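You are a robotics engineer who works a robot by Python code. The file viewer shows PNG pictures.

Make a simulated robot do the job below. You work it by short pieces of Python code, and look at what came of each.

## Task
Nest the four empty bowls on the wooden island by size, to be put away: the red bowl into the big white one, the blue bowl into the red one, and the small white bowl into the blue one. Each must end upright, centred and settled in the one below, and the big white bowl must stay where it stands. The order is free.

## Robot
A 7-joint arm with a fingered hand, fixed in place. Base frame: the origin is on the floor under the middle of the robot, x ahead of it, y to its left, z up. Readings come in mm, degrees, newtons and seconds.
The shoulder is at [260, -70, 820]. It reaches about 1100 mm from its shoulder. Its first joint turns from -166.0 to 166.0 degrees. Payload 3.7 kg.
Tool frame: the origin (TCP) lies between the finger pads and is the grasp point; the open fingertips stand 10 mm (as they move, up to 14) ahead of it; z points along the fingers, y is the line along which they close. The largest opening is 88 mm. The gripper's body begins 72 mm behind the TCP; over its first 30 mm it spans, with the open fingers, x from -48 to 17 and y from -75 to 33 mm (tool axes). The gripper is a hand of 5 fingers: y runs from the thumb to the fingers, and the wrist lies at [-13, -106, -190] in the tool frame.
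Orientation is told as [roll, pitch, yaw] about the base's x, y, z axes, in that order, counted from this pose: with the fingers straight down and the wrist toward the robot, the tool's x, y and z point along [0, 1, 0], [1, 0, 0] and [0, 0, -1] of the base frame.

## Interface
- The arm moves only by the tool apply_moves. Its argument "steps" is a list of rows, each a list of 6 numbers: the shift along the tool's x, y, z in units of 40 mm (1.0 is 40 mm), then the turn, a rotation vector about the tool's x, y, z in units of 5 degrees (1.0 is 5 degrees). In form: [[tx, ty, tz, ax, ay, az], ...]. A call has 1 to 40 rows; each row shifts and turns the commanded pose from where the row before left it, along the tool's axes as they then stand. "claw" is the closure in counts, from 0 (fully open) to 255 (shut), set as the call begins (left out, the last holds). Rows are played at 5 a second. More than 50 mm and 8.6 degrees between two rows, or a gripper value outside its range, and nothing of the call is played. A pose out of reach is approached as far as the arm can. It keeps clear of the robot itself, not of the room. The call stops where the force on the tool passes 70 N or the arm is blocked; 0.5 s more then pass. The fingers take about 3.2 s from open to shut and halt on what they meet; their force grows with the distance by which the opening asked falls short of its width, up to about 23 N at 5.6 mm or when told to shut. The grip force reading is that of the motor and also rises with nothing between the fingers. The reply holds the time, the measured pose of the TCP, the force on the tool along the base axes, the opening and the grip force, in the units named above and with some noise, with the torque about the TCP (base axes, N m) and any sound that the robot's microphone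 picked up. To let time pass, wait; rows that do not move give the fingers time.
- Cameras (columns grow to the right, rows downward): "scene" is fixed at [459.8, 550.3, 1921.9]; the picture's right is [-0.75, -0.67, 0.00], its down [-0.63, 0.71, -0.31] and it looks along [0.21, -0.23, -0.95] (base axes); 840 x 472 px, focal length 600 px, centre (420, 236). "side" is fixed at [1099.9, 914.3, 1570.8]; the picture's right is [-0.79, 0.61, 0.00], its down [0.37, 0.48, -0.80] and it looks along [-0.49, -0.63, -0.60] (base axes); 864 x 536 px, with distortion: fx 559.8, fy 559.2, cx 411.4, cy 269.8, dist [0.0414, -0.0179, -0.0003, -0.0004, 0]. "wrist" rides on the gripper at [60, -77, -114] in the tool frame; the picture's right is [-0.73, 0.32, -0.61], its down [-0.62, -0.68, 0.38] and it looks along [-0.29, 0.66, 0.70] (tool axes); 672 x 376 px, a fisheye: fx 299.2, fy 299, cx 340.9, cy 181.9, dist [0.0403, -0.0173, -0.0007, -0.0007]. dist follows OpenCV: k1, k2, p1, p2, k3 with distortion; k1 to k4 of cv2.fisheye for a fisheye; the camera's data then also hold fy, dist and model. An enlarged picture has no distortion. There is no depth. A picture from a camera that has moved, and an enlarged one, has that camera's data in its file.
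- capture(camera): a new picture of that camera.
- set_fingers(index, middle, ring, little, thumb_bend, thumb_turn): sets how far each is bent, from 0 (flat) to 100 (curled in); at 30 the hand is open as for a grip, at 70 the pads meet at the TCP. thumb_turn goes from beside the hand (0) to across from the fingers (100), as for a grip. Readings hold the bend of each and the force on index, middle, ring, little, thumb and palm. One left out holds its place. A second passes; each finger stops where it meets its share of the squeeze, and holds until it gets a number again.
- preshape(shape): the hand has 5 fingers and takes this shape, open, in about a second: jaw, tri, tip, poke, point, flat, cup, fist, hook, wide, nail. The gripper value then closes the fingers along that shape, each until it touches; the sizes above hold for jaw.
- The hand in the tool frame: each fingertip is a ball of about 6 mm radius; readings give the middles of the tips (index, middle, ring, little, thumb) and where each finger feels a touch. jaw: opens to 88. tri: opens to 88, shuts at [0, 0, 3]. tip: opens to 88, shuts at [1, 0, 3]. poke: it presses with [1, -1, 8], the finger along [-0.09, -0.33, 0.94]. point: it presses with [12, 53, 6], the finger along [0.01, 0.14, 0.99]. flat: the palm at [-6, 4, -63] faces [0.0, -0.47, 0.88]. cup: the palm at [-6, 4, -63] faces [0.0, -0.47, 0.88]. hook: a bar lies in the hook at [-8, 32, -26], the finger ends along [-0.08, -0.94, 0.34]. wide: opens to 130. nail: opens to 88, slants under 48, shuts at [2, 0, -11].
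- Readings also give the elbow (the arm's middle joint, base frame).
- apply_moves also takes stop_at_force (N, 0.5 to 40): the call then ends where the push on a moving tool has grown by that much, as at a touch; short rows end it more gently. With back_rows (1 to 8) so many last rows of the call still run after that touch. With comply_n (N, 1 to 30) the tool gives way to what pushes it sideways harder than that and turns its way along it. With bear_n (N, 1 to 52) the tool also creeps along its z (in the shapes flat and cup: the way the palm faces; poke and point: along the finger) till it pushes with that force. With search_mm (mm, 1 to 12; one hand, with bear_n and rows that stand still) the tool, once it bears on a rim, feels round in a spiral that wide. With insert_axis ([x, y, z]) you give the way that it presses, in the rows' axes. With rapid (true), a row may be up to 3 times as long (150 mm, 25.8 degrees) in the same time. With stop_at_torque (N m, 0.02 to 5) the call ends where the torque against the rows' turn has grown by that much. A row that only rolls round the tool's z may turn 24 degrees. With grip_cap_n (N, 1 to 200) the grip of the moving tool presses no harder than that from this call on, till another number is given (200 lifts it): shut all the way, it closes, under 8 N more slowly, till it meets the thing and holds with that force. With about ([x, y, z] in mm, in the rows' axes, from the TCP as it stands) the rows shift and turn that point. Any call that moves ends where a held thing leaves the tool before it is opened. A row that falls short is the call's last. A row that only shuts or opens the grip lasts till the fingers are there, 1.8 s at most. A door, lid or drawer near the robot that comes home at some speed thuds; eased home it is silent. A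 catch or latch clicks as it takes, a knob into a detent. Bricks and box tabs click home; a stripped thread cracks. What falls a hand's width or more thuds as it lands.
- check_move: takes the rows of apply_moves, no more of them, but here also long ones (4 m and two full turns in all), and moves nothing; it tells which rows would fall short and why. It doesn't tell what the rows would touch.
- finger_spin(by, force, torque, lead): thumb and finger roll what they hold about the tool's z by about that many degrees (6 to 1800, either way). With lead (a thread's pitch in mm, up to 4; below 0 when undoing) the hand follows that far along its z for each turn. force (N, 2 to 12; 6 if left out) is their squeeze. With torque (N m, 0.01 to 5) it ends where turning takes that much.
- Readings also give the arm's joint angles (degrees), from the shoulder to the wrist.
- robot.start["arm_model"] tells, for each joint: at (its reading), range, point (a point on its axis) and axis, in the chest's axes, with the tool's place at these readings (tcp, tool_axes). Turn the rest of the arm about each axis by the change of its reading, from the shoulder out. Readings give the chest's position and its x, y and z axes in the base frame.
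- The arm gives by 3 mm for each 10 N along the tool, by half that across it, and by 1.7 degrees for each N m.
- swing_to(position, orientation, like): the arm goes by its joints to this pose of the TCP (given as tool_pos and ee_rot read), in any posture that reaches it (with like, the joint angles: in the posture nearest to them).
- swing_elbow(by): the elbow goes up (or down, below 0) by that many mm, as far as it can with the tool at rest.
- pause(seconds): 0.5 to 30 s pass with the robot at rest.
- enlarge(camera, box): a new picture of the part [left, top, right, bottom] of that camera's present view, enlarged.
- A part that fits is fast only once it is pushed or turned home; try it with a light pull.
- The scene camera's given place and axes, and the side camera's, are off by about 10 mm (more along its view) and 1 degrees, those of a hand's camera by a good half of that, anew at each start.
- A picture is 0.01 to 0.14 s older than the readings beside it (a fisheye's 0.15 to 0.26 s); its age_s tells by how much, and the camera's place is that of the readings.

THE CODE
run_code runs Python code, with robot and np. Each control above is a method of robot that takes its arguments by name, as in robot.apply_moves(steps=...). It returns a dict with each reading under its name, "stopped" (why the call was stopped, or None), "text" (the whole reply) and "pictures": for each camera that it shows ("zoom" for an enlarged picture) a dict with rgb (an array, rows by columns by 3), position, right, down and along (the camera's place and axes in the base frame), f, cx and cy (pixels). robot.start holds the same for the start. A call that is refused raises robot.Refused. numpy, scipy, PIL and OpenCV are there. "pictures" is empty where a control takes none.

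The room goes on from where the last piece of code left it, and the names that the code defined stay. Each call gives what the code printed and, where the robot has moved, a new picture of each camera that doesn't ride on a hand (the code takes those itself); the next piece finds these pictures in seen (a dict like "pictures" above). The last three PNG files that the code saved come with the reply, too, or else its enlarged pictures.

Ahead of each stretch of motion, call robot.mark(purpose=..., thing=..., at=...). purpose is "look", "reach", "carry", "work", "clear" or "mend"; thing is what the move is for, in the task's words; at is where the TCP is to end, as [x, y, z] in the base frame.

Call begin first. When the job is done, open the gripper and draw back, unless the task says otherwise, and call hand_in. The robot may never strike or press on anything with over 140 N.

Request:
begin()

```text
The code runs in /workdir/runs/start0.
clock: 0.0
tool_pos: [383.7, 211.8, 1271.3]
ee_rot: [-0.1, 0.0, 0.0]
wrist_force: [-1.2, 0.2, -0.1]
torque: [0.03, 0.0, 0.0]
gripper_width: 87.9
grasp_force: 0.1
shape: jaw
bend: [30.0, 30.0, 30.0, 30.0, 30.0, 97.0]
finger forces: [0.0, 0.0, 0.1, 0.0, 0.0, 0.0]
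fingertips: [[4.4, 49.1, 1.5], [-9.4, 49.3, 2.6], [-23.1, 49.9, -0.1], [-37.1, 47.3, -15.5], [0.3, -50.4, 1.5]]
joint angles: [-12.2, -28.5, 35.0, 87.2, -10.5, 90.5, 45.0]
elbow: [68.4, -88.0, 1245.7]
chest position: [260.9, -0.5, 819.9]
chest axes: [[1.0, 0.0002, -0.0005], [-0.0002, 1.0, 0.0001], [0.0005, -0.0001, 1.0]]
at 0 s; pictures: scene, side
```

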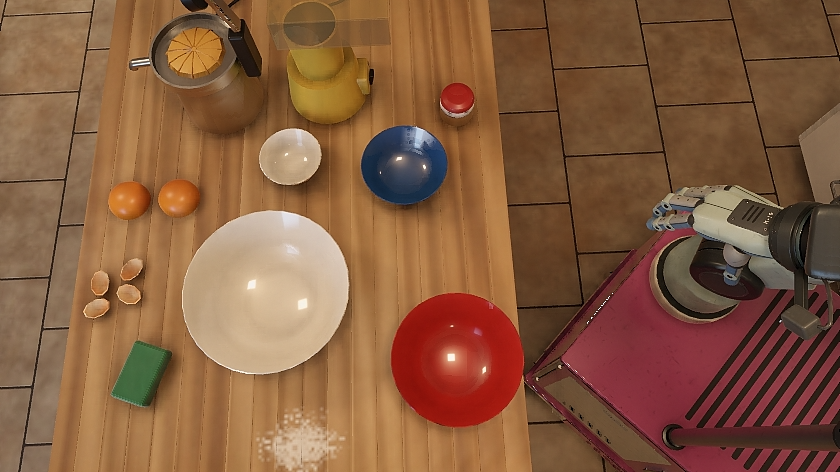

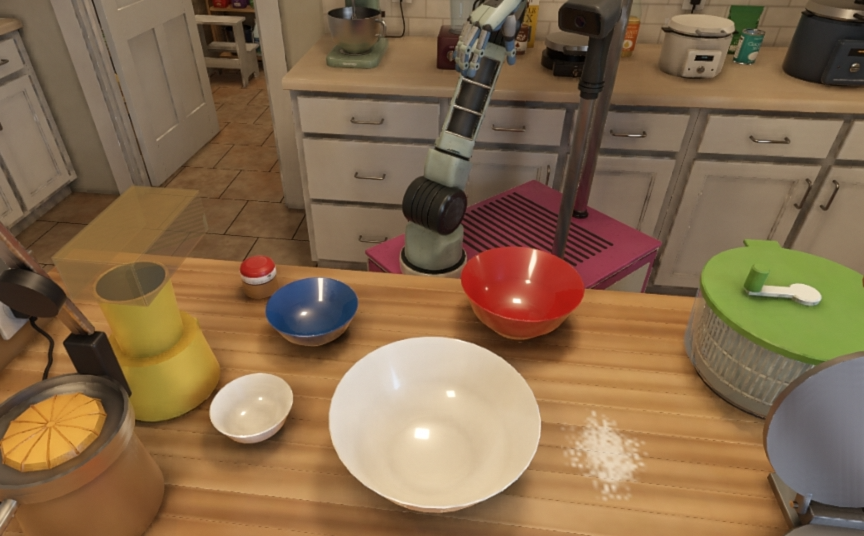

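```python
import json, os
print(robot.start.keys())
print(robot.start['arm_model'])
for k,v in robot.start['pictures'].items():
    print(k, {a:(b if a!='rgb' else b.shape) for a,b in v.items()})
r = robot.capture(camera='wrist')
print(r['text'])
w=r['pictures']['wrist']
print({a:(b if a!='rgb' else b.shape) for a,b in w.items()})
from PIL import Image
Image.fromarray(w['rgb']).save('wrist0.png')
print(os.getcwd())
```

```text
dict_keys(['stopped', 'text', 'clock', 'tool_pos', 'ee_rot', 'wrist_force', 'torque', 'gripper_width', 'grasp_force', 'shape', 'bend', 'finger forces', 'fingertips', 'joint angles', 'elbow', 'chest position', 'chest axes', 'pictures', 'arm_model'])
{'at': [-12.22, -28.51, 34.99, 87.24, -10.46, 90.52, 45.0], 'range': [[-164.0, 164.0], [-84.0, 118.0], [-147.0, 147.0], [2.0, 147.0], [-164.0, 164.0], [-115.0, 115.0], [-172.0, 172.0]], 'point': [[-0.4, -70.0, -159.5], [-0.4, -70.0, 0.5], [-65.8, -84.1, 123.4], [-193.9, -87.2, 426.6], [-140.6, 0.7, 519.9], [16.6, 199.6, 641.7], [58.7, 199.6, 585.8]], 'axis': [[0.0005, -0.0001, -1.0], [-0.2116, 0.9773, -0.0002], [-0.467, -0.101, 0.8785], [-0.6657, 0.694, -0.2741], [0.5588, 0.7071, 0.4332], [-0.5649, 0.7071, -0.4254], [0.602, 0.0006, -0.7985]], 'slides': [False, False, False, False, False, False, False], 'tcp': [122.5, 212.3, 451.9], 'tool_axes': [[-0.0003, 1.0, 0.0004], [1.0, 0.0003, 0.0002], [0.0002, 0.0004, -1.0]]}
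scene {'position': array([ 459.8,  550.3, 1921.9]), 'right': array([-0.7451, -0.6669,  0.    ]), 'down': array([-0.6344,  0.7088, -0.3084]), 'along': array([ 0.2057, -0.2298, -0.9513]), 'f': 599.8, 'cx': 420.0, 'cy': 236.0, 'age_s': 0.044, 'rgb': (472, 840, 3)}
wrist {'position': array([ 308.2,  271.8, 1384.2]), 'right': array([ 0.3242, -0.7265,  0.6059]), 'down': array([-0.6809, -0.6238, -0.3838]), 'along': array([ 0.6568, -0.2881, -0.6968]), 'f': 299.2, 'cx': 340.9, 'cy': 181.9, 'fy': 299.0, 'dist': array([ 0.0403, -0.0173, -0.0007, -0.0007]), 'model': 'fisheye', 'age_s': 0.185, 'rgb': (376, 672, 3)}
side {'position': array([1099.9,  914.3, 1570.8]), 'right': array([-0.7901,  0.613 ,  0.    ]), 'down': array([ 0.3699,  0.4767, -0.7975]), 'along': array([-0.4888, -0.6301, -0.6034]), 'f': 559.8, 'cx': 411.4, 'cy': 269.8, 'fy': 559.2, 'dist': array([ 0.0414, -0.0179, -0.0003, -0.0004,  0.    ]), 'model': 'radial', 'age_s': 0.031, 'rgb': (536, 864, 3)}
taken
{'position': array([ 308.2,  271.8, 1384.2]), 'right': array([ 0.3242, -0.7265,  0.6059]), 'down': array([-0.6809, -0.6238, -0.3838]), 'along': array([ 0.6568, -0.2881, -0.6968]), 'f': 299.2, 'cx': 340.9, 'cy': 181.9, 'fy': 299.0, 'dist': array([ 0.0403, -0.0173, -0.0007, -0.0007]), 'model': 'fisheye', 'age_s': 0.185, 'rgb': (376, 672, 3)}
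/workdir/runs/start0
at 0 s; pictures: wrist0.png
```

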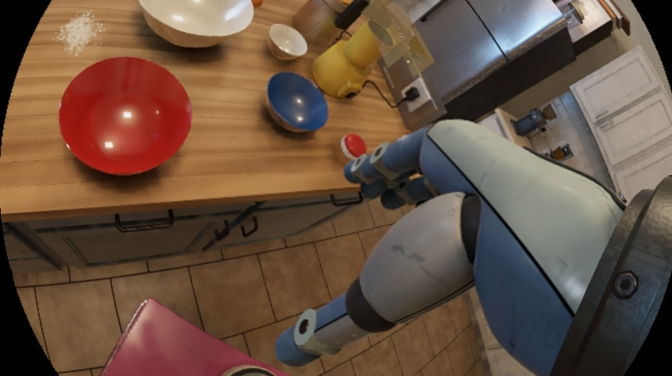

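```python
Z={}
def zoom(cam,box,name):
    r=robot.enlarge(camera=cam,box=box)
    p=r['pictures']['zoom']
    Z[name]=p
    Image.fromarray(p['rgb']).save(name+'.png')
    print(name,{a:(b if a!='rgb' else b.shape) for a,b in p.items()})
    return p
zoom('scene',[370,275,545,450],'sc_red')
zoom('side',[445,225,605,365],'sd_red')
zoom('wrist',[40,35,210,195],'wr_red')
```

```text
sc_red {'position': array([ 459.8,  550.3, 1921.9]), 'right': array([-0.7451, -0.6669,  0.    ]), 'down': array([-0.6344,  0.7088, -0.3084]), 'along': array([ 0.2057, -0.2298, -0.9513]), 'f': 1617.8, 'cx': 318.9, 'cy': -105.2, 'age_s': 0.044, 'rgb': (472, 840, 3)}
sd_red {'position': array([1099.9,  914.3, 1570.8]), 'right': array([-0.7901,  0.613 ,  0.    ]), 'down': array([ 0.3699,  0.4767, -0.7975]), 'along': array([-0.4888, -0.6301, -0.6034]), 'f': 2149.4, 'cx': -2.7, 'cy': 172.1, 'age_s': 0.031, 'rgb': (538, 864, 3)}
wr_red {'position': array([ 308.2,  271.8, 1384.2]), 'right': array([ 0.3242, -0.7265,  0.6059]), 'down': array([-0.6809, -0.6238, -0.3838]), 'along': array([ 0.6568, -0.2881, -0.6968]), 'f': 522.6, 'cx': 914.5, 'cy': 542.1, 'age_s': 0.185, 'rgb': (672, 672, 3)}
at 0 s; pictures: sc_red.png, sd_red.png, wr_red.png
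```

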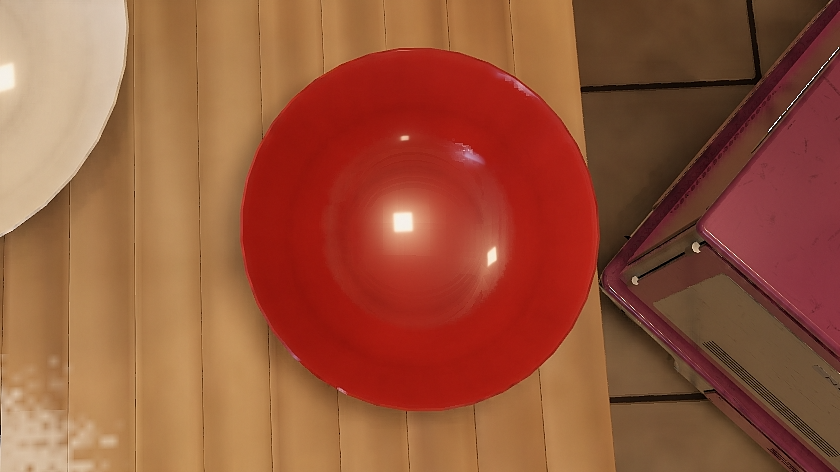

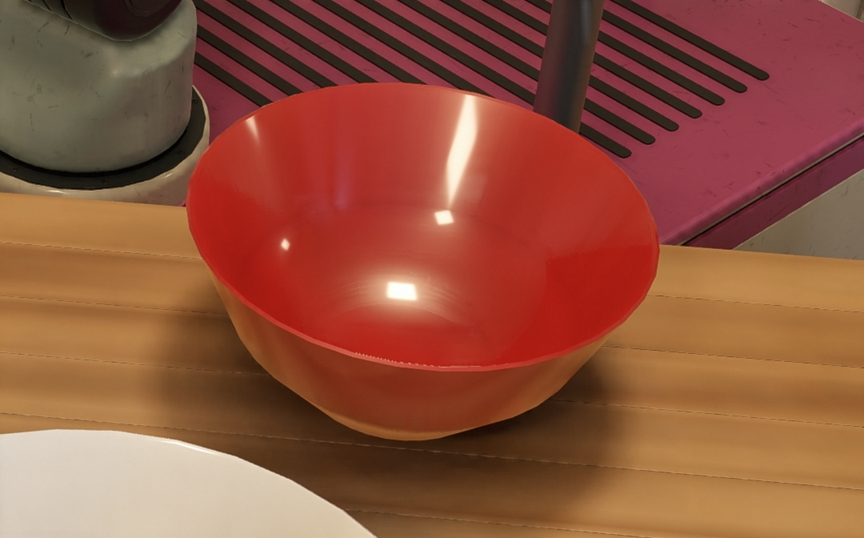

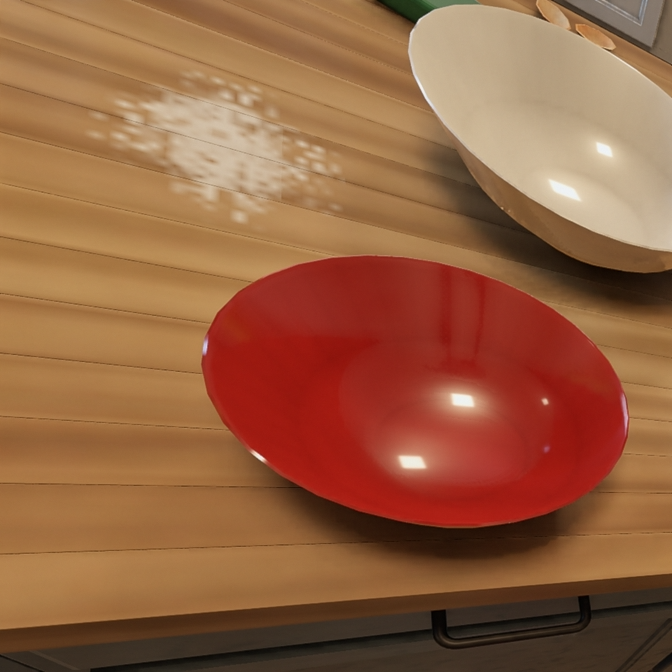

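```python
zoom('side',[245,255,385,360],'sd_blue')
zoom('side',[190,355,320,460],'sd_small')
zoom('side',[310,320,560,530],'sd_big')
```

```text
sd_blue {'position': array([1099.9,  914.3, 1570.8]), 'right': array([-0.7901,  0.613 ,  0.    ]), 'down': array([ 0.3699,  0.4767, -0.7975]), 'along': array([-0.4888, -0.6301, -0.6034]), 'f': 2865.9, 'cx': 923.7, 'cy': 75.6, 'age_s': 0.031, 'rgb': (538, 864, 3)}
sd_small {'position': array([1099.9,  914.3, 1570.8]), 'right': array([-0.7901,  0.613 ,  0.    ]), 'down': array([ 0.3699,  0.4767, -0.7975]), 'along': array([-0.4888, -0.6301, -0.6034]), 'f': 2875.0, 'cx': 1229.8, 'cy': -435.1, 'age_s': 0.031, 'rgb': (538, 864, 3)}
sd_big {'position': array([1099.9,  914.3, 1570.8]), 'right': array([-0.7901,  0.613 ,  0.    ]), 'down': array([ 0.3699,  0.4767, -0.7975]), 'along': array([-0.4888, -0.6301, -0.6034]), 'f': 1444.3, 'cx': 371.3, 'cy': -129.4, 'age_s': 0.031, 'rgb': (538, 864, 3)}
at 0 s; pictures: sd_blue.png, sd_small.png, sd_big.png
```

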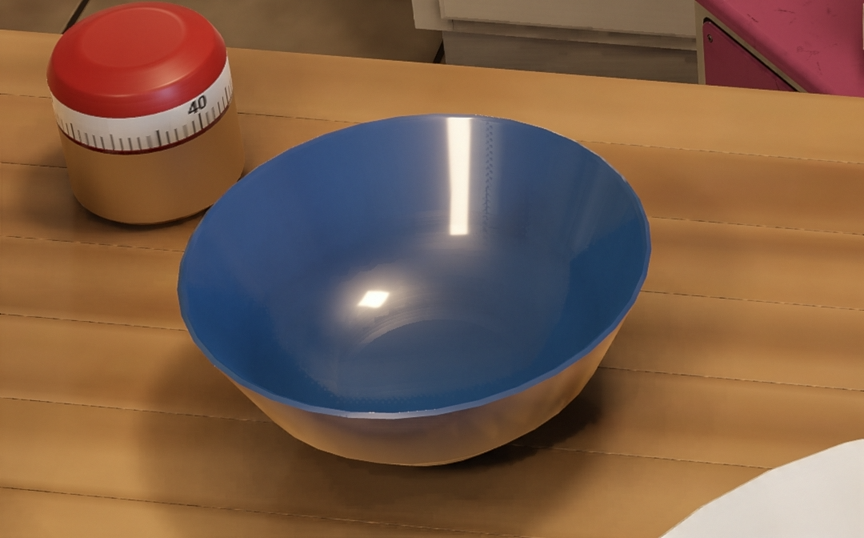

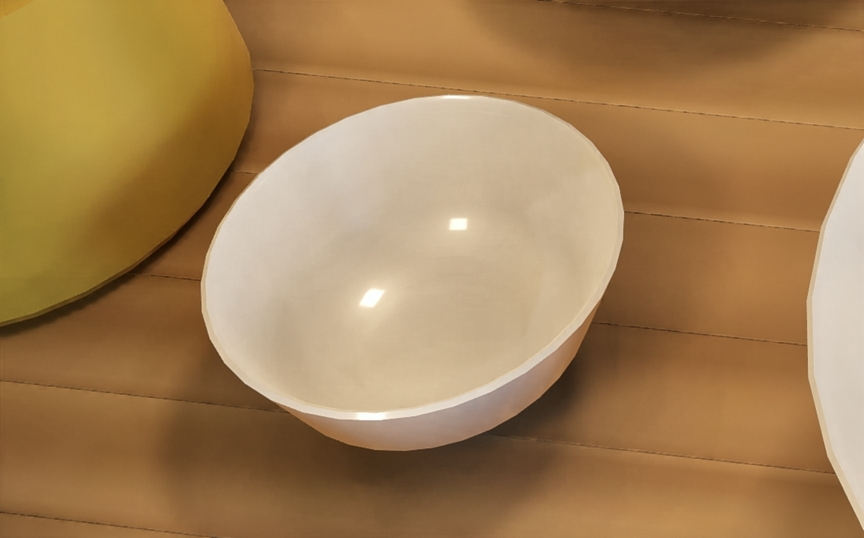

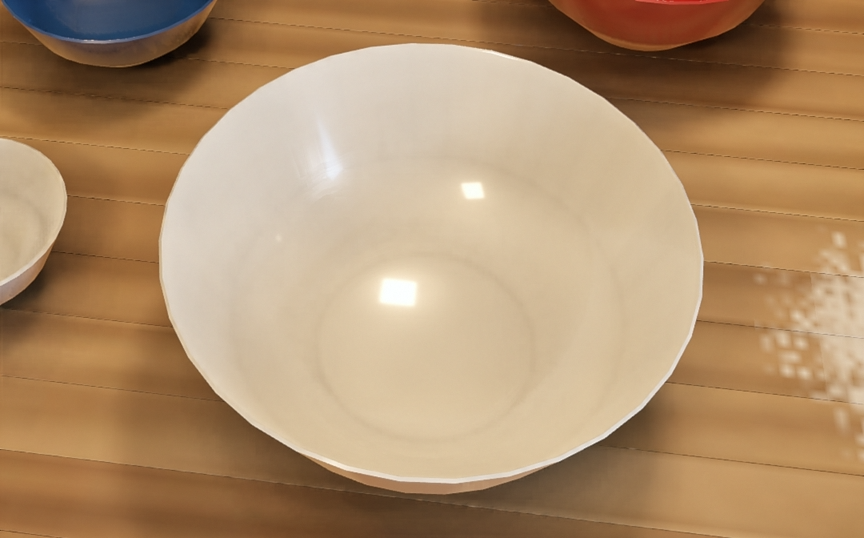

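```python
zoom('scene',[340,110,470,220],'sc_blue')
zoom('scene',[240,115,340,200],'sc_small')
zoom('scene',[165,195,365,390],'sc_big')
```

```text
sc_blue {'position': array([ 459.8,  550.3, 1921.9]), 'right': array([-0.7451, -0.6669,  0.    ]), 'down': array([-0.6344,  0.7088, -0.3084]), 'along': array([ 0.2057, -0.2298, -0.9513]), 'f': 2573.8, 'cx': 484.4, 'cy': 540.7, 'age_s': 0.044, 'rgb': (472, 840, 3)}
sc_small {'position': array([ 459.8,  550.3, 1921.9]), 'right': array([-0.7451, -0.6669,  0.    ]), 'down': array([-0.6344,  0.7088, -0.3084]), 'along': array([ 0.2057, -0.2298, -0.9513]), 'f': 3330.8, 'cx': 1141.9, 'cy': 671.9, 'age_s': 0.044, 'rgb': (472, 840, 3)}
sc_big {'position': array([ 459.8,  550.3, 1921.9]), 'right': array([-0.7451, -0.6669,  0.    ]), 'down': array([-0.6344,  0.7088, -0.3084]), 'along': array([ 0.2057, -0.2298, -0.9513]), 'f': 1451.9, 'cx': 795.2, 'cy': 99.2, 'age_s': 0.044, 'rgb': (472, 840, 3)}
at 0 s; pictures: sc_blue.png, sc_small.png, sc_big.png
```

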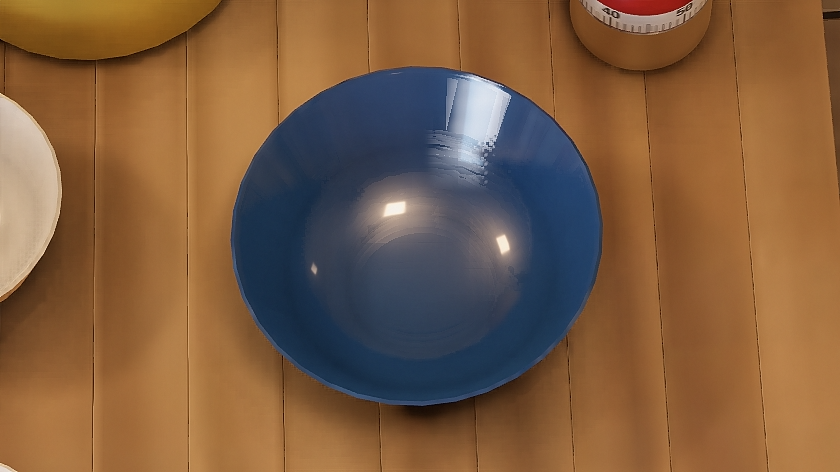

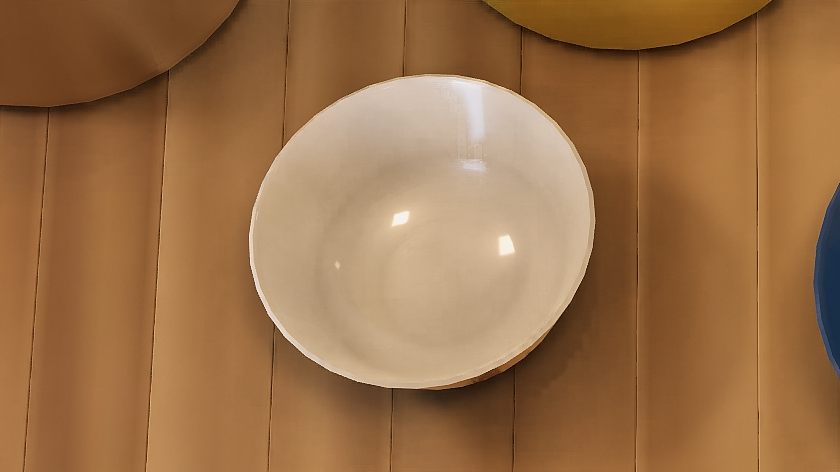

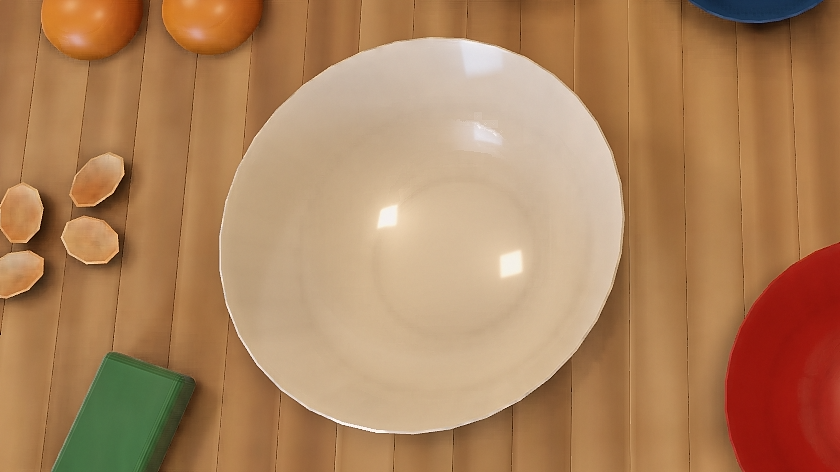

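```python
zoom('wrist',[250,10,380,170],'wr_blue')
zoom('wrist',[125,0,275,70],'wr_big')
zoom('scene',[630,165,840,320],'sc_hand')
```

```text
wr_blue {'position': array([ 308.2,  271.8, 1384.2]), 'right': array([ 0.3242, -0.7265,  0.6059]), 'down': array([-0.6809, -0.6238, -0.3838]), 'along': array([ 0.6568, -0.2881, -0.6968]), 'f': 1082.9, 'cx': 445.7, 'cy': 714.9, 'age_s': 0.185, 'rgb': (672, 672, 3)}
wr_big {'position': array([ 308.2,  271.8, 1384.2]), 'right': array([ 0.3242, -0.7265,  0.6059]), 'down': array([-0.6809, -0.6238, -0.3838]), 'along': array([ 0.6568, -0.2881, -0.6968]), 'f': 861.5, 'cx': 872.8, 'cy': 874.7, 'age_s': 0.185, 'rgb': (672, 672, 3)}
sc_hand {'position': array([ 459.8,  550.3, 1921.9]), 'right': array([-0.7451, -0.6669,  0.    ]), 'down': array([-0.6344,  0.7088, -0.3084]), 'along': array([ 0.2057, -0.2298, -0.9513]), 'f': 1826.6, 'cx': -439.0, 'cy': 216.2, 'age_s': 0.044, 'rgb': (472, 840, 3)}
at 0 s; pictures: wr_blue.png, wr_big.png, sc_hand.png
```

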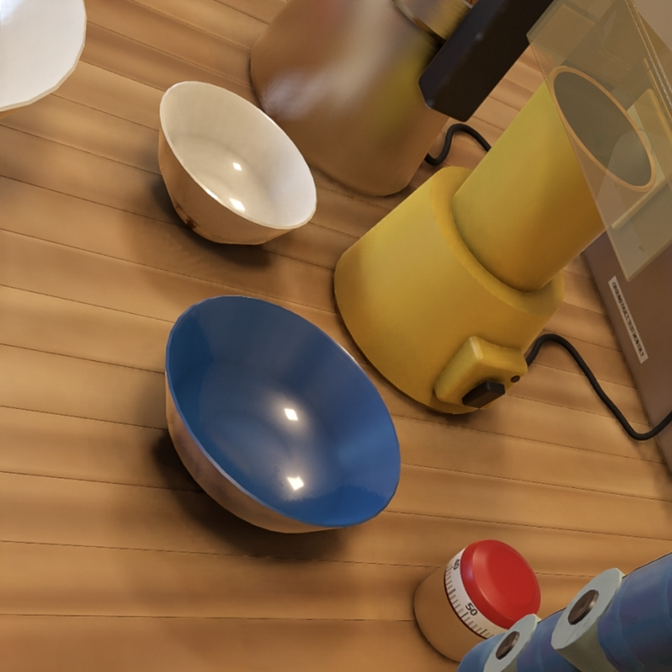

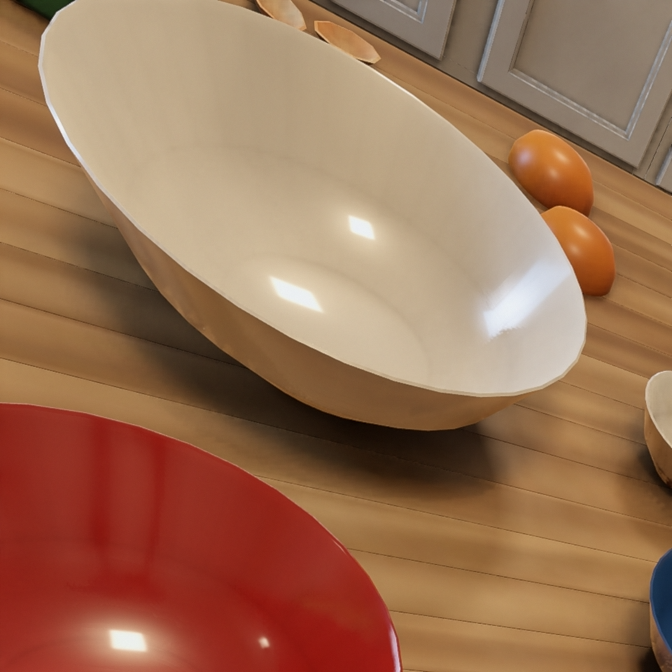

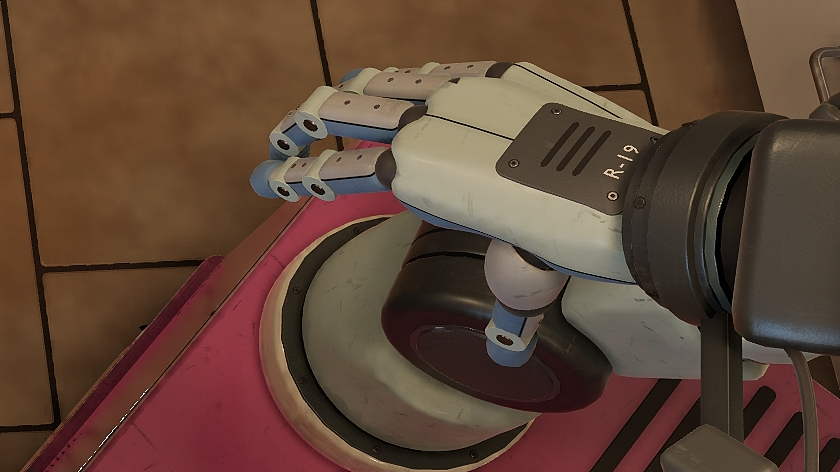

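```python
zoom('side',[430,0,560,100],'sd_hand')
zoom('side',[0,160,260,440],'sd_left')
zoom('scene',[110,0,410,150],'sc_top')
```

```text
sd_hand {'position': array([1099.9,  914.3, 1570.8]), 'right': array([-0.7901,  0.613 ,  0.    ]), 'down': array([ 0.3699,  0.4767, -0.7975]), 'along': array([-0.4888, -0.6301, -0.6034]), 'f': 3045.5, 'cx': -20.2, 'cy': 1456.4, 'age_s': 0.031, 'rgb': (538, 864, 3)}
sd_left {'position': array([1099.9,  914.3, 1570.8]), 'right': array([-0.7901,  0.613 ,  0.    ]), 'down': array([ 0.3699,  0.4767, -0.7975]), 'along': array([-0.4888, -0.6301, -0.6034]), 'f': 1079.8, 'cx': 859.8, 'cy': 210.9, 'age_s': 0.031, 'rgb': (538, 864, 3)}
sc_top {'position': array([ 459.8,  550.3, 1921.9]), 'right': array([-0.7451, -0.6669,  0.    ]), 'down': array([-0.6344,  0.7088, -0.3084]), 'along': array([ 0.2057, -0.2298, -0.9513]), 'f': 1679.5, 'cx': 868.0, 'cy': 660.8, 'age_s': 0.044, 'rgb': (472, 840, 3)}
at 0 s; pictures: sd_hand.png, sd_left.png, sc_top.png
```

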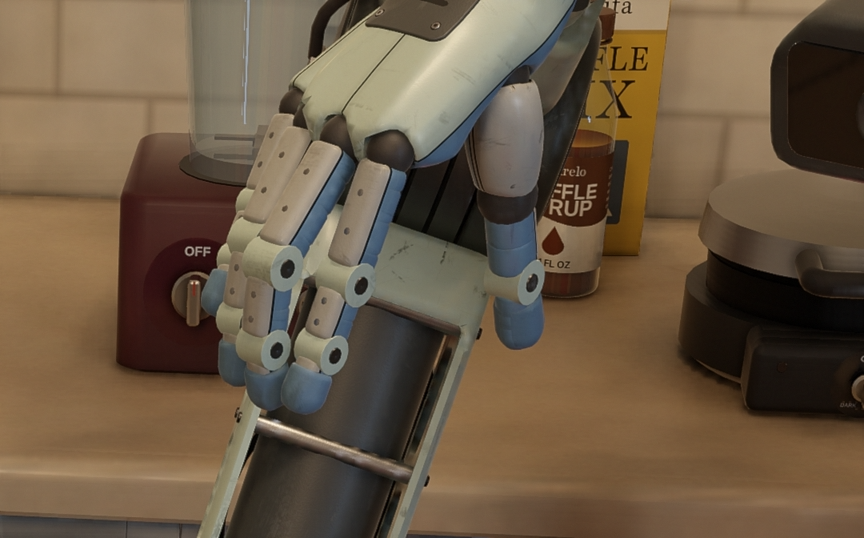

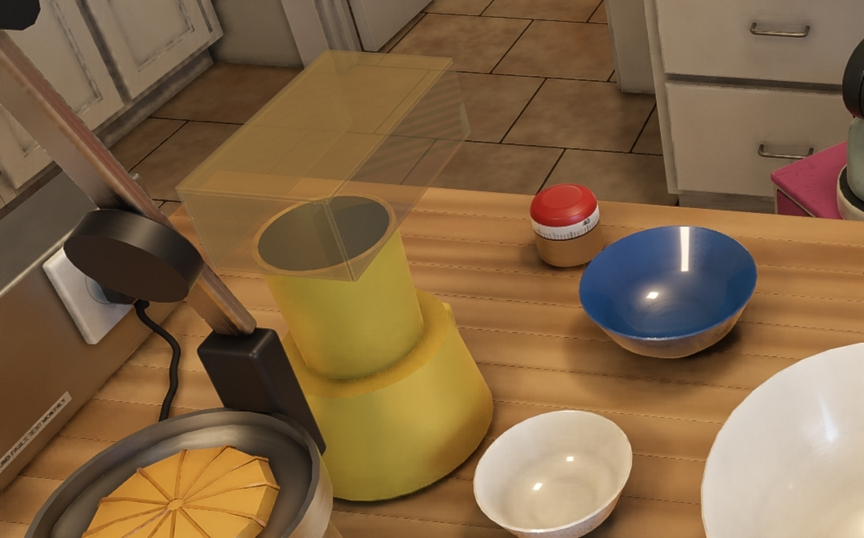

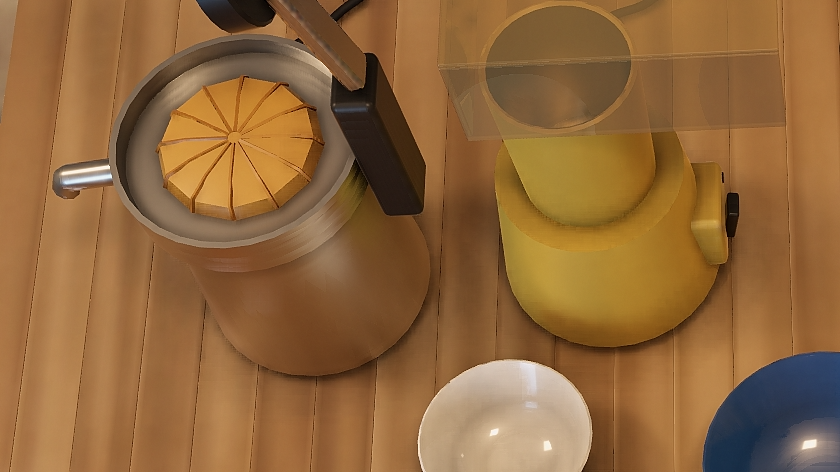

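```python
import cv2
from scipy.optimize import least_squares
from scipy.spatial.transform import Rotation as Rot
from scipy.ndimage import map_coordinates, gaussian_filter
def camR(p): 
    M=np.array([p['right'],p['down'],p['along']]); u,s,vt=np.linalg.svd(M); return u@vt
def proj(p,X,d=None):
    R=camR(p); c=np.array(p['position'],float)
    if d is not None:
        R=R@Rot.from_rotvec(np.radians(d[3:])).as_matrix().T; c=c+d[:3]
    Y=(np.atleast_2d(X)-c)@R.T
    x=Y[:,0]/Y[:,2]; y=Y[:,1]/Y[:,2]
    if p.get('model')=='radial':
        k1,k2,p1,p2,k3=p['dist']; r2=x*x+y*y; s=1+k1*r2+k2*r2**2+k3*r2**3
        x,y=x*s+2*p1*x*y+p2*(r2+2*x*x), y*s+p1*(r2+2*y*y)+2*p2*x*y
    elif p.get('model')=='fisheye':
        rr=np.hypot(Y[:,0],Y[:,1]); th=np.arctan2(rr,Y[:,2]); k=p['dist']
        td=th*(1+k[0]*th**2+k[1]*th**4+k[2]*th**6+k[3]*th**8); x=Y[:,0]/rr*td; y=Y[:,1]/rr*td
    return np.c_[p['f']*x+p['cx'], p.get('fy',p['f'])*y+p['cy']]
def ray(p,uv,d=None):
    R=camR(p); c=np.array(p['position'],float)
    if d is not None:
        R=R@Rot.from_rotvec(np.radians(d[3:])).as_matrix().T; c=c+d[:3]
    uv=np.atleast_2d(np.array(uv,float))
    K=np.array([[p['f'],0,p['cx']],[0,p.get('fy',p['f']),p['cy']],[0,0,1]])
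    if p.get('model')=='radial': xy=cv2.undistortPoints(uv[:,None],K,np.array(p['dist']))[:,0]
    elif p.get('model')=='fisheye': xy=cv2.fisheye.undistortPoints(uv[:,None],K,np.array(p['dist']))[:,0]
    else: xy=(uv-[p['cx'],p['cy']])/p['f']
    v=np.c_[xy,np.ones(len(xy))]@R
    return c,v/np.linalg.norm(v,axis=1)[:,None]
def onz(p,uv,z,d=None):
    c,v=ray(p,uv,d); return c+v*((z-c[2])/v[:,2])[:,None]
def tri(obs):
    A=np.zeros((3,3));b=np.zeros(3);L=[]
    for p,uv,d in obs:
        c,v=ray(p,uv,d); v=v[0]; P=np.eye(3)-np.outer(v,v); A+=P;b+=P@c;L.append((P,c))
    X=np.linalg.solve(A,b); return X,[round(float(np.linalg.norm(P@(X-c))),1) for P,c in L]
hand={
'sc_red':[(241,230),(420,48),(599,225),(415,410),(290,353),(530,92),(300,92),(545,362)],
'sd_red':[(187,205),(380,83),(659,250),(470,371),(300,338),(250,115),(580,135),(600,338),(215,275)],
'wr_red':[(202,355),(360,255),(628,415),(455,527),(258,460),(540,305),(250,285),(570,502)],
'sc_blue':[(232,238),(420,67),(602,228),(415,405),(285,358),(520,95),(290,115),(555,345)],
'sd_blue':[(178,290),(450,114),(650,240),(380,418),(240,385),(240,180),(590,150),(580,358)],
'wr_blue':[(166,360),(230,296),(400,460),(330,527),(345,352),(215,463),(385,505),(180,320)],
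'sc_small':[(249,245),(430,74),(594,220),(410,388),(305,356),(545,112),(300,130),(540,338)],
'sd_small':[(201,295),(460,95),(623,215),(370,420),(260,394),(260,175),(570,125),(560,345)],
'wr_small':[(160,110),(190,81),(316,200),(280,229),(200,185),(270,120),(300,155),(172,150)],
'sc_big':[(220,250),(440,38),(624,220),(400,433),(280,387),(560,80),(290,100),(560,370)],
'sd_big':[(160,260),(425,43),(703,265),(430,483),(300,453),(240,103),(620,112),(640,410),(200,375)],
'wr_big':[(39,60),(85,165),(200,282),(350,365),(480,396),(586,325),(540,215),(400,88),(560,378)],
}
Z['wr_small']=Z['wr_blue']
def refine(p,pts,w=5,n=160):
    img=gaussian_filter(p['rgb'].astype(float),(0.8,0.8,0))
    pts=np.array(pts,np.float32)
    for it,ww in enumerate([w,3]):
        (cx,cy),(a,b),an=cv2.fitEllipse(pts.astype(np.float32)); a/=2;b/=2;an=np.radians(an)
        t=np.linspace(0,2*np.pi,n,endpoint=False); Rm=np.array([[np.cos(an),-np.sin(an)],[np.sin(an),np.cos(an)]])
        P=np.c_[a*np.cos(t),b*np.sin(t)]@Rm.T+[cx,cy]; N=np.c_[b*np.cos(t),a*np.sin(t)]@Rm.T; N/=np.linalg.norm(N,axis=1)[:,None]
        s=np.arange(-ww,ww+.01,.25); out=[]
        for q,nn in zip(P,N):
            if not(6<q[0]<img.shape[1]-6 and 6<q[1]<img.shape[0]-6): continue
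            L=q+s[:,None]*nn
            v=np.stack([map_coordinates(img[...,c],[L[:,1],L[:,0]],order=1) for c in range(3)],1)
            g=np.linalg.norm(gaussian_filter(np.gradient(v,axis=0),(2,0)),axis=1); out.append(L[np.argmax(g)])
        pts=np.array(out)
    return pts+0.5
E={k:refine(Z[k],v) for k,v in hand.items()}
names=['red','blue','small','big']; cams=['sc','sd','wr']
def res_rims(B,D):
    out=[]
    for i,n in enumerate(names):
        for j,c in enumerate(cams):
            k=c+'_'+n; X=onz(Z[k],E[k],B[i,2],D[j]); out.append(np.hypot(X[:,0]-B[i,0],X[:,1]-B[i,1])-B[i,3])
    return out
B0=[]
for n in names:
    X,e=tri([(Z[c+'_'+n],cv2.fitEllipse(E[c+'_'+n].astype(np.float32))[0],None) for c in cams]); print(n,X.round(1),e); B0.append([*X,80])
B0=np.array(B0)
f=least_squares(lambda x:np.concatenate(res_rims(x.reshape(4,4),np.zeros((3,6)))),B0.ravel()); print(f.x.reshape(4,4).round(1), np.std(f.fun))
sig=np.array([[8,8,12,.7,.7,.7],[9,9,9,.7,.7,.7],[4,4,4,.4,.4,.4]])
def fun(x):
    B=x[:16].reshape(4,4);D=x[16:].reshape(3,6)
    r=np.concatenate(res_rims(B,D)); r=np.sign(r)*np.sqrt(2*(np.sqrt(1+(r/.4)**2)-1))*0.4
    return np.r_[r,(D/sig).ravel()]
f=least_squares(fun,np.r_[f.x,np.zeros(18)]); B=f.x[:16].reshape(4,4);D=f.x[16:].reshape(3,6)
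print(B.round(1));print(D.round(2)); print([round(np.std(r),2) for r in res_rims(B,D)])
print(np.sqrt(np.diag(np.linalg.inv(f.jac.T@f.jac)))[:16].reshape(4,4).round(1))
R0=np.array([[0,1,0],[1,0,0],[0,0,-1.]]).T
def toolR(rpy): return Rot.from_euler('xyz',rpy,degrees=True).as_matrix()@R0
s=robot.start
tips=np.array(s['tool_pos'])+np.array(s['fingertips'])@toolR(s['ee_rot']).T
for k,j in (('sc_hand',0),('sd_hand',1)):
    print(k,proj(Z[k],tips).round(0).tolist(),proj(Z[k],tips,D[j]).round(0).tolist())
```

```text
red [491.6 449.6 991.8] [15.2, 13.0, 17.8]
blue [788.7 255.1 965.3] [20.8, 11.4, 15.8]
small [952.7 376.  956.6] [21.6, 12.1, 16.5]
big [787.7 578.  996.3] [21.4, 15.5, 23.0]
[[ 501.8  447.4  996.7  101.7]
 [ 792.   256.5  969.4   76.2]
 [ 953.2  378.6  963.1   56.5]
 [ 791.7  569.5 1012.3  130.3]] 11.606224944300617
[[ 506.   448.3 1008.9   99.2]
 [ 792.6  260.6  979.1   74.3]
 [ 954.1  380.5  969.2   54.6]
 [ 792.2  570.5 1019.2  129. ]]
[[  0.94   5.92  -4.42   0.36  -1.02   0.86]
 [-10.01  -4.39   1.73  -0.18   0.21   0.17]
 [  1.75  -0.61   0.16  -0.19  -0.05  -0.47]]
[np.float64(0.52), np.float64(0.53), np.float64(0.51), np.float64(0.33), np.float64(0.32), np.float64(0.91), np.float64(0.16), np.float64(0.13), np.float64(0.2), np.float64(0.2), np.float64(0.22), np.float64(0.26)]
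[[3.4 3.4 5.3 0.9]
 [4.6 4.  5.5 0.7]
 [5.6 4.1 5.6 0.5]
 [4.6 4.  5.2 1.1]]
sc_hand [[203.0, 167.0], [223.0, 142.0], [245.0, 114.0], [287.0, 77.0], [430.0, 329.0]] [[262.0, 173.0], [283.0, 148.0], [306.0, 119.0], [349.0, 82.0], [495.0, 339.0]]
sd_hand [[298.0, 365.0], [268.0, 358.0], [238.0, 339.0], [217.0, 277.0], [514.0, 303.0]] [[292.0, 397.0], [261.0, 390.0], [231.0, 370.0], [210.0, 308.0], [509.0, 334.0]]
at 0 s; pictures: none, as the robot has not moved
```

```python
tipobs=[('sc_hand',0,0,(268,180)),('sc_hand',0,4,(507,346)),('sd_hand',1,0,(303,393)),('sd_hand',1,4,(518,328)),('sd_hand',1,1,(268,388)),('sd_hand',1,2,(238,366))]
def fun(x):
    B=x[:16].reshape(4,4);D=x[16:].reshape(3,6)
    r=np.concatenate(res_rims(B,D)); r=np.sign(r)*np.sqrt(2*(np.sqrt(1+(r/.3)**2)-1))*0.3
    t=np.concatenate([(proj(Z[k],tips[i],D[j])[0]-uv)/5 for k,j,i,uv in tipobs])
    return np.r_[r,(D/sig).ravel(),t]
f=least_squares(fun,f.x); B=f.x[:16].reshape(4,4);D=f.x[16:].reshape(3,6)
print(B.round(1));print(D.round(2)); print([round(float(np.std(r)),2) for r in res_rims(B,D)]); print(f.fun[-12:]*5)
print(np.sqrt(np.diag(np.linalg.inv(f.jac.T@f.jac)))[:16].reshape(4,4).round(1))
# table height by the flour patch photo-consistency
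zoom('scene',[240,390,360,472],'sc_fl');zoom('side',[545,395,665,515],'sd_fl');zoom('wrist',[40,0,125,70],'wr_fl')
c0=onz(Z['sd_fl'],(432,270),920,D[1])[0];print(c0)
gx,gy=np.meshgrid(np.arange(-90,90,.5),np.arange(-90,90,.5))
def ortho(k,j,z,c0=c0,gx=gx,gy=gy):
    X=np.c_[gx.ravel()+c0[0],gy.ravel()+c0[1],np.full(gx.size,z)]
    uv=proj(Z[k],X,D[j])-.5
    return cv2.remap(Z[k]['rgb'],uv[:,0].reshape(gx.shape).astype(np.float32),uv[:,1].reshape(gx.shape).astype(np.float32),cv2.INTER_LINEAR)
for z in range(900,940,2):
    o=[ortho(k,j,z)[...,2].astype(float) for j,k in enumerate(['sc_fl','sd_fl','wr_fl'])]
    m=(o[0]>0)&(o[1]>0)&(o[2]>0)
    print(z,np.corrcoef([a[m] for a in o])[np.triu_indices(3,1)].round(3))
```

```text
[[ 509.1  447.8 1008.5   99.1]
 [ 795.6  260.6  978.7   74.3]
 [ 956.8  380.4  968.9   54.6]
 [ 794.9  570.1 1018.8  128.8]]
[[ 3.92  5.17 -5.82  0.37 -1.03  0.9 ]
 [-7.79 -4.95  0.73 -0.18  0.2   0.21]
 [ 5.18 -0.95 -0.63 -0.19 -0.06 -0.43]]
[0.53, 0.53, 0.51, 0.33, 0.32, 0.91, 0.16, 0.13, 0.19, 0.2, 0.22, 0.26]
[ 1.97671727 -1.81865754 -3.62644044 -0.64424824 -2.65216561  0.15421456
 -0.21264041  2.5567381   1.75944453 -2.47625464  1.66238268  0.14431869]
[[1.5 1.9 2.1 0.7]
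 [2.7 2.2 2.3 0.5]
 [3.8 3.  2.4 0.4]
 [3.1 3.1 2.1 0.9]]
sc_fl {'position': array([ 459.8,  550.3, 1921.9]), 'right': array([-0.7451, -0.6669,  0.    ]), 'down': array([-0.6344,  0.7088, -0.3084]), 'along': array([ 0.2057, -0.2298, -0.9513]), 'f': 3452.6, 'cx': 1110.7, 'cy': -886.4, 'age_s': 0.044, 'rgb': (472, 840, 3)}
sd_fl {'position': array([1099.9,  914.3, 1570.8]), 'right': array([-0.7901,  0.613 ,  0.    ]), 'down': array([ 0.3699,  0.4767, -0.7975]), 'along': array([-0.4888, -0.6301, -0.6034]), 'f': 2528.1, 'cx': -435.1, 'cy': -561.5, 'age_s': 0.031, 'rgb': (538, 864, 3)}
wr_fl {'position': array([ 308.2,  271.8, 1384.2]), 'right': array([ 0.3242, -0.7265,  0.6059]), 'down': array([-0.6809, -0.6238, -0.3838]), 'along': array([ 0.6568, -0.2881, -0.6968]), 'f': 401.9, 'cx': 861.6, 'cy': 861.6, 'age_s': 0.185, 'rgb': (672, 672, 3)}
[608.48949006 706.88436573 920.        ]
900 [0.627 0.643 0.436]
902 [0.649 0.665 0.483]
904 [0.671 0.69  0.53 ]
906 [0.691 0.712 0.581]
908 [0.712 0.734 0.631]
910 [0.735 0.759 0.682]
912 [0.762 0.787 0.723]
914 [0.8   0.826 0.763]
916 [0.857 0.88  0.811]
918 [0.93  0.946 0.904]
920 [0.961 0.973 0.982]
922 [0.919 0.931 0.884]
924 [0.847 0.868 0.794]
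926 [0.79 0.81 0.75]
928 [0.757 0.773 0.713]
930 [0.734 0.747 0.67 ]
932 [0.711 0.722 0.612]
934 [0.693 0.7   0.551]
936 [0.673 0.674 0.492]
938 [0.651 0.652 0.432]
at 0 s; pictures: sc_fl.png, sd_fl.png, wr_fl.png
```

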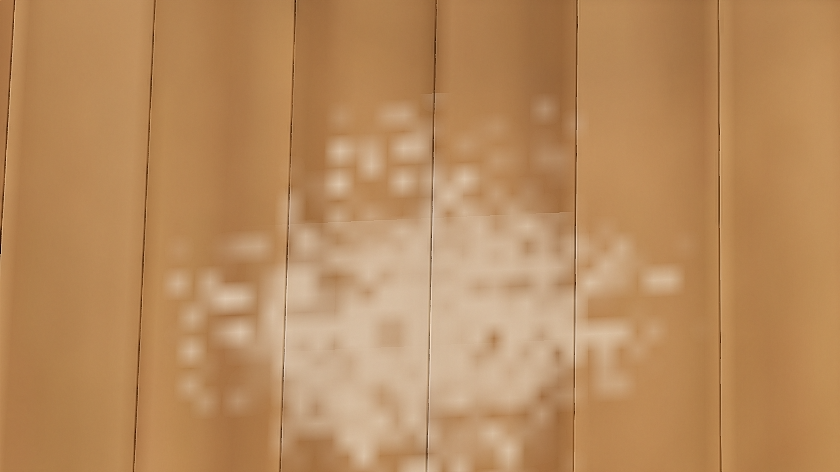

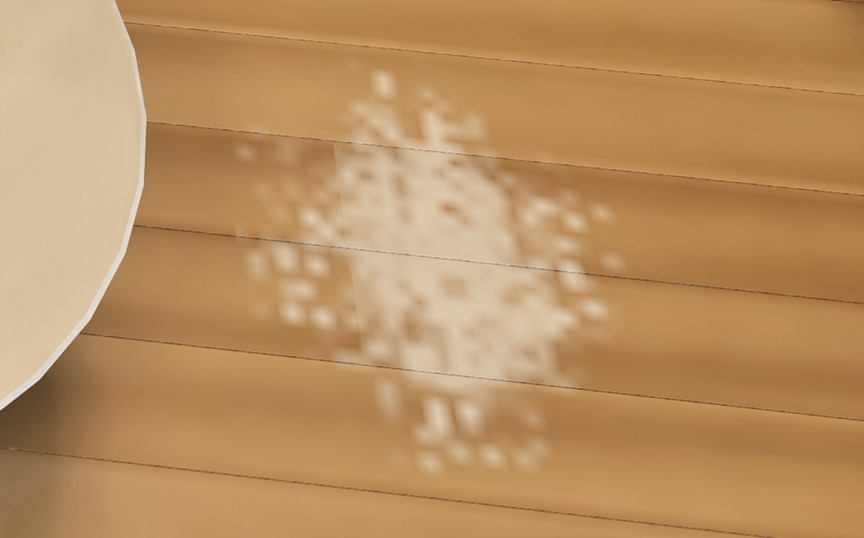

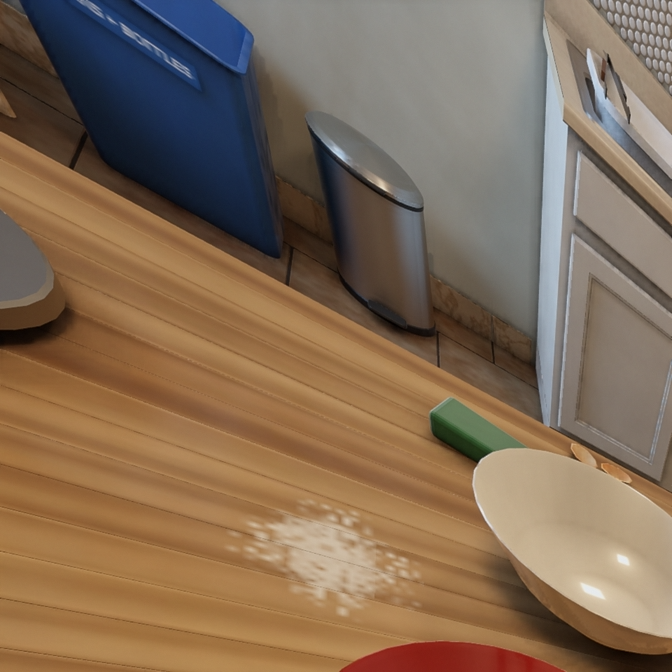

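```python
sil={'red':[('sd_red',1,[(215,280),(228,312),(240,340),(262,368),(300,398),(340,424),(380,437),(420,440),(450,435),(500,421),(535,407),(565,385),(600,345)])],
'blue':[('sd_blue',1,[(240,390),(275,425),(310,446),(360,460),(420,466),(460,461),(510,443),(555,415),(580,390),(615,335)]),('wr_blue',2,[(166,410),(172,440),(190,472),(220,503),(255,525),(285,533),(310,531)])],
'small':[('sd_small',1,[(290,412),(320,433),(350,446),(400,451),(440,447),(490,430),(540,398),(570,362),(590,325)]),('wr_small',2,[(159,160),(165,185),(178,215),(195,235),(220,243),(260,245),(290,232)])],
'big':[('wr_big',2,[(100,200),(135,260),(160,293),(200,332),(260,378),(320,412),(370,425),(430,431),(470,425),(510,405)])]}
for i,n in enumerate(names):
    for k,j,pts in sil[n]:
        pts=np.array(pts,float); t=np.linspace(0,len(pts)-1,200); P=np.c_[np.interp(t,range(len(pts)),pts[:,0]),np.interp(t,range(len(pts)),pts[:,1])]
        print(n,k,[(int(z-920),round(float(np.min(np.linalg.norm(onz(Z[k],P,z,D[j])[:,:2]-B[i,:2],axis=1))),1)) for z in np.arange(920,B[i,2],5)])
# inner floor of big bowl
for k,j,pts in (('sd_big',1,[(318,350),(425,253),(535,345),(430,438)]),('sc_big',0,[(374,262),(455,180),(535,255),(450,338)])):
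    for z in (922,926,930): 
        X=onz(Z[k],pts,z,D[j]); print(k,z,X[:,:2].mean(0).round(1),np.linalg.norm(X[:,:2]-B[3,:2],axis=1).round(1))
S0=robot.start['pictures']
print('timer top',tri([(S0['scene'],(457,96),D[0]),(S0['side'],(257,264),D[1])]))
print('tray c1',tri([(Z['sc_top'],(439,66),D[0]),(Z['sd_left'],(327,197),D[1])]))
print('tray c2',tri([(Z['sc_top'],(778,50),D[0]),(Z['sd_left'],(452,58),D[1])]))
print('tray c1 low',tri([(Z['sc_top'],(468,139),D[0]),(Z['sd_left'],(353,282),D[1])]))
print('tube top',tri([(Z['sc_top'],(558,66),D[0]),(Z['sd_left'],(324,233),D[1])]))
print('reamer top',tri([(Z['sc_top'],(233,137),D[0]),(Z['sd_left'],(175,504),D[1])]))
print('hinge top',tri([(Z['sc_top'],(355,80),D[0]),(Z['sd_left'],(238,343),D[1])]))
print('yellow base',onz(Z['sc_top'],[(510,285),(550,332),(610,347),(680,325),(718,270)],920,D[0]).round(0))
print('juicer base',onz(Z['sc_top'],[(225,335),(300,375),(370,360),(415,320),(430,260)],920,D[0]).round(0))
print('edge',onz(S0['scene'],[(490,10),(530,460)],920,D[0]).round(0))
```

```text
red sd_red [(0, 44.7), (5, 49.7), (10, 54.2), (15, 58.6), (20, 62.9), (25, 67.2), (30, 71.6), (35, 75.6), (40, 78.9), (45, 80.9), (50, 82.8), (55, 84.6), (60, 86.5), (65, 88.3), (70, 90.3), (75, 92.7), (80, 95.4), (85, 98.4)]
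blue sd_blue [(0, 33.9), (5, 39.0), (10, 43.9), (15, 48.7), (20, 53.6), (25, 57.7), (30, 60.2), (35, 62.7), (40, 65.3), (45, 67.8), (50, 70.6), (55, 73.6)]
blue wr_blue [(0, 32.9), (5, 37.7), (10, 42.5), (15, 47.3), (20, 52.1), (25, 56.9), (30, 60.3), (35, 62.9), (40, 65.6), (45, 68.7), (50, 72.0), (55, 75.5)]
small sd_small [(0, 26.2), (5, 30.2), (10, 34.2), (15, 38.2), (20, 42.0), (25, 44.4), (30, 46.5), (35, 48.6), (40, 50.9), (45, 53.5)]
small wr_small [(0, 25.1), (5, 29.7), (10, 34.1), (15, 38.2), (20, 41.8), (25, 45.0), (30, 47.2), (35, 49.3), (40, 51.4), (45, 54.1)]
big wr_big [(0, 58.5), (5, 63.9), (10, 69.2), (15, 74.5), (20, 79.8), (25, 84.7), (30, 89.4), (35, 94.2), (40, 99.0), (45, 102.2), (50, 104.7), (55, 107.2), (60, 109.7), (65, 112.2), (70, 114.8), (75, 117.7), (80, 120.5), (85, 123.5), (90, 126.8), (95, 130.3)]
sd_big 922 [791.  566.9] [55.6 63.4 57.6 48.8]
sd_big 926 [792.8 569. ] [55.5 60.2 56.9 51.3]
sd_big 930 [794.7 571.1] [55.5 57.  56.4 53.8]
sc_big 922 [797.9 571.8] [59.  57.6 53.8 55.1]
sc_big 926 [796.5 571.7] [57.8 56.4 54.6 55.7]
sc_big 930 [795.2 571.6] [56.5 55.3 55.4 56.4]
timer top (array([816.89733483, 100.26885753, 978.31128384]), [0.5, 0.5])
tray c1 (array([1025.08713414,  296.685669  , 1187.03792655]), [0.5, 0.5])
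tray c2 (array([ 900.79012308,  170.65776679, 1185.51836157]), [0.1, 0.1])
tray c1 low (array([1027.87289809,  295.512224  , 1120.44006129]), [0.3, 0.3])
tube top (array([1027.26947118,  226.7718025 , 1117.49759314]), [0.0, 0.0])
reamer top (array([1159.72463218,  375.05411225, 1081.51796056]), [0.1, 0.1])
hinge top (array([1100.58653818,  313.63298314, 1123.85460015]), [1.0, 1.0])
yellow base [[1063.  291.  920.]
 [1017.  297.  920.]
 [ 979.  278.  920.]
 [ 956.  235.  920.]
 [ 966.  188.  920.]]
juicer base [[1178.  446.  920.]
 [1117.  432.  920.]
 [1091.  393.  920.]
 [1091.  352.  920.]
 [1118.  314.  920.]]
edge [[ 921. -119.  920.]
 [ 327.  478.  920.]]
at 0 s; pictures: none, as the robot has not moved
```

```python
def zoom(cam,box,name):
    p=robot.enlarge(camera=cam,box=box)['pictures']['zoom']; Z[name]=p
    Image.fromarray(p['rgb']).save(name+'.png'); return p
zoom('wrist',[330,100,470,240],'wr_fing')
zoom('wrist',[265,170,495,376],'wr_thumb')
zoom('scene',[640,178,780,290],'sc_hand2')
Rt=toolR(s['ee_rot']); Pt=np.array(s['tool_pos'])
for n,a,b in [('iMCP',(388,168),(388,152)),('iPIPpin',(317,189),(361,285)),('iDIPpin',(283,191),(335,356)),('mMCP',(415,122),(335,135)),('mPIPpin',(310,125),(287,268)),('mDIPpin',(283,144),(276,351)),('tIPpin',(507,342),(531,283)),('tMCP',(520,300),(508,203))]:
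    X,e=tri([(Z['sc_hand'],a,D[0]),(Z['sd_hand'],b,D[1])]); print(n,((X-Pt)@Rt).round(1),e)
```

```text
iMCP [ 10.8  25.6 -66.9] [0.0, 0.0]
iPIPpin [ 13.8  36.  -30.9] [0.2, 0.2]
iDIPpin [ 11.9  43.1 -10.7] [0.3, 0.3]
mMCP [ -8.4  28.8 -68.3] [0.5, 0.5]
mPIPpin [ -2.1  52.1 -35.1] [0.2, 0.2]
mDIPpin [ -3.1  53.8 -10.5] [0.3, 0.3]
tIPpin [  7.2 -47.1 -15.6] [0.3, 0.3]
tMCP [  4.6 -36.5 -40.9] [1.1, 1.1]
at 0 s; pictures: wr_fing.png, wr_thumb.png, sc_hand2.png
```

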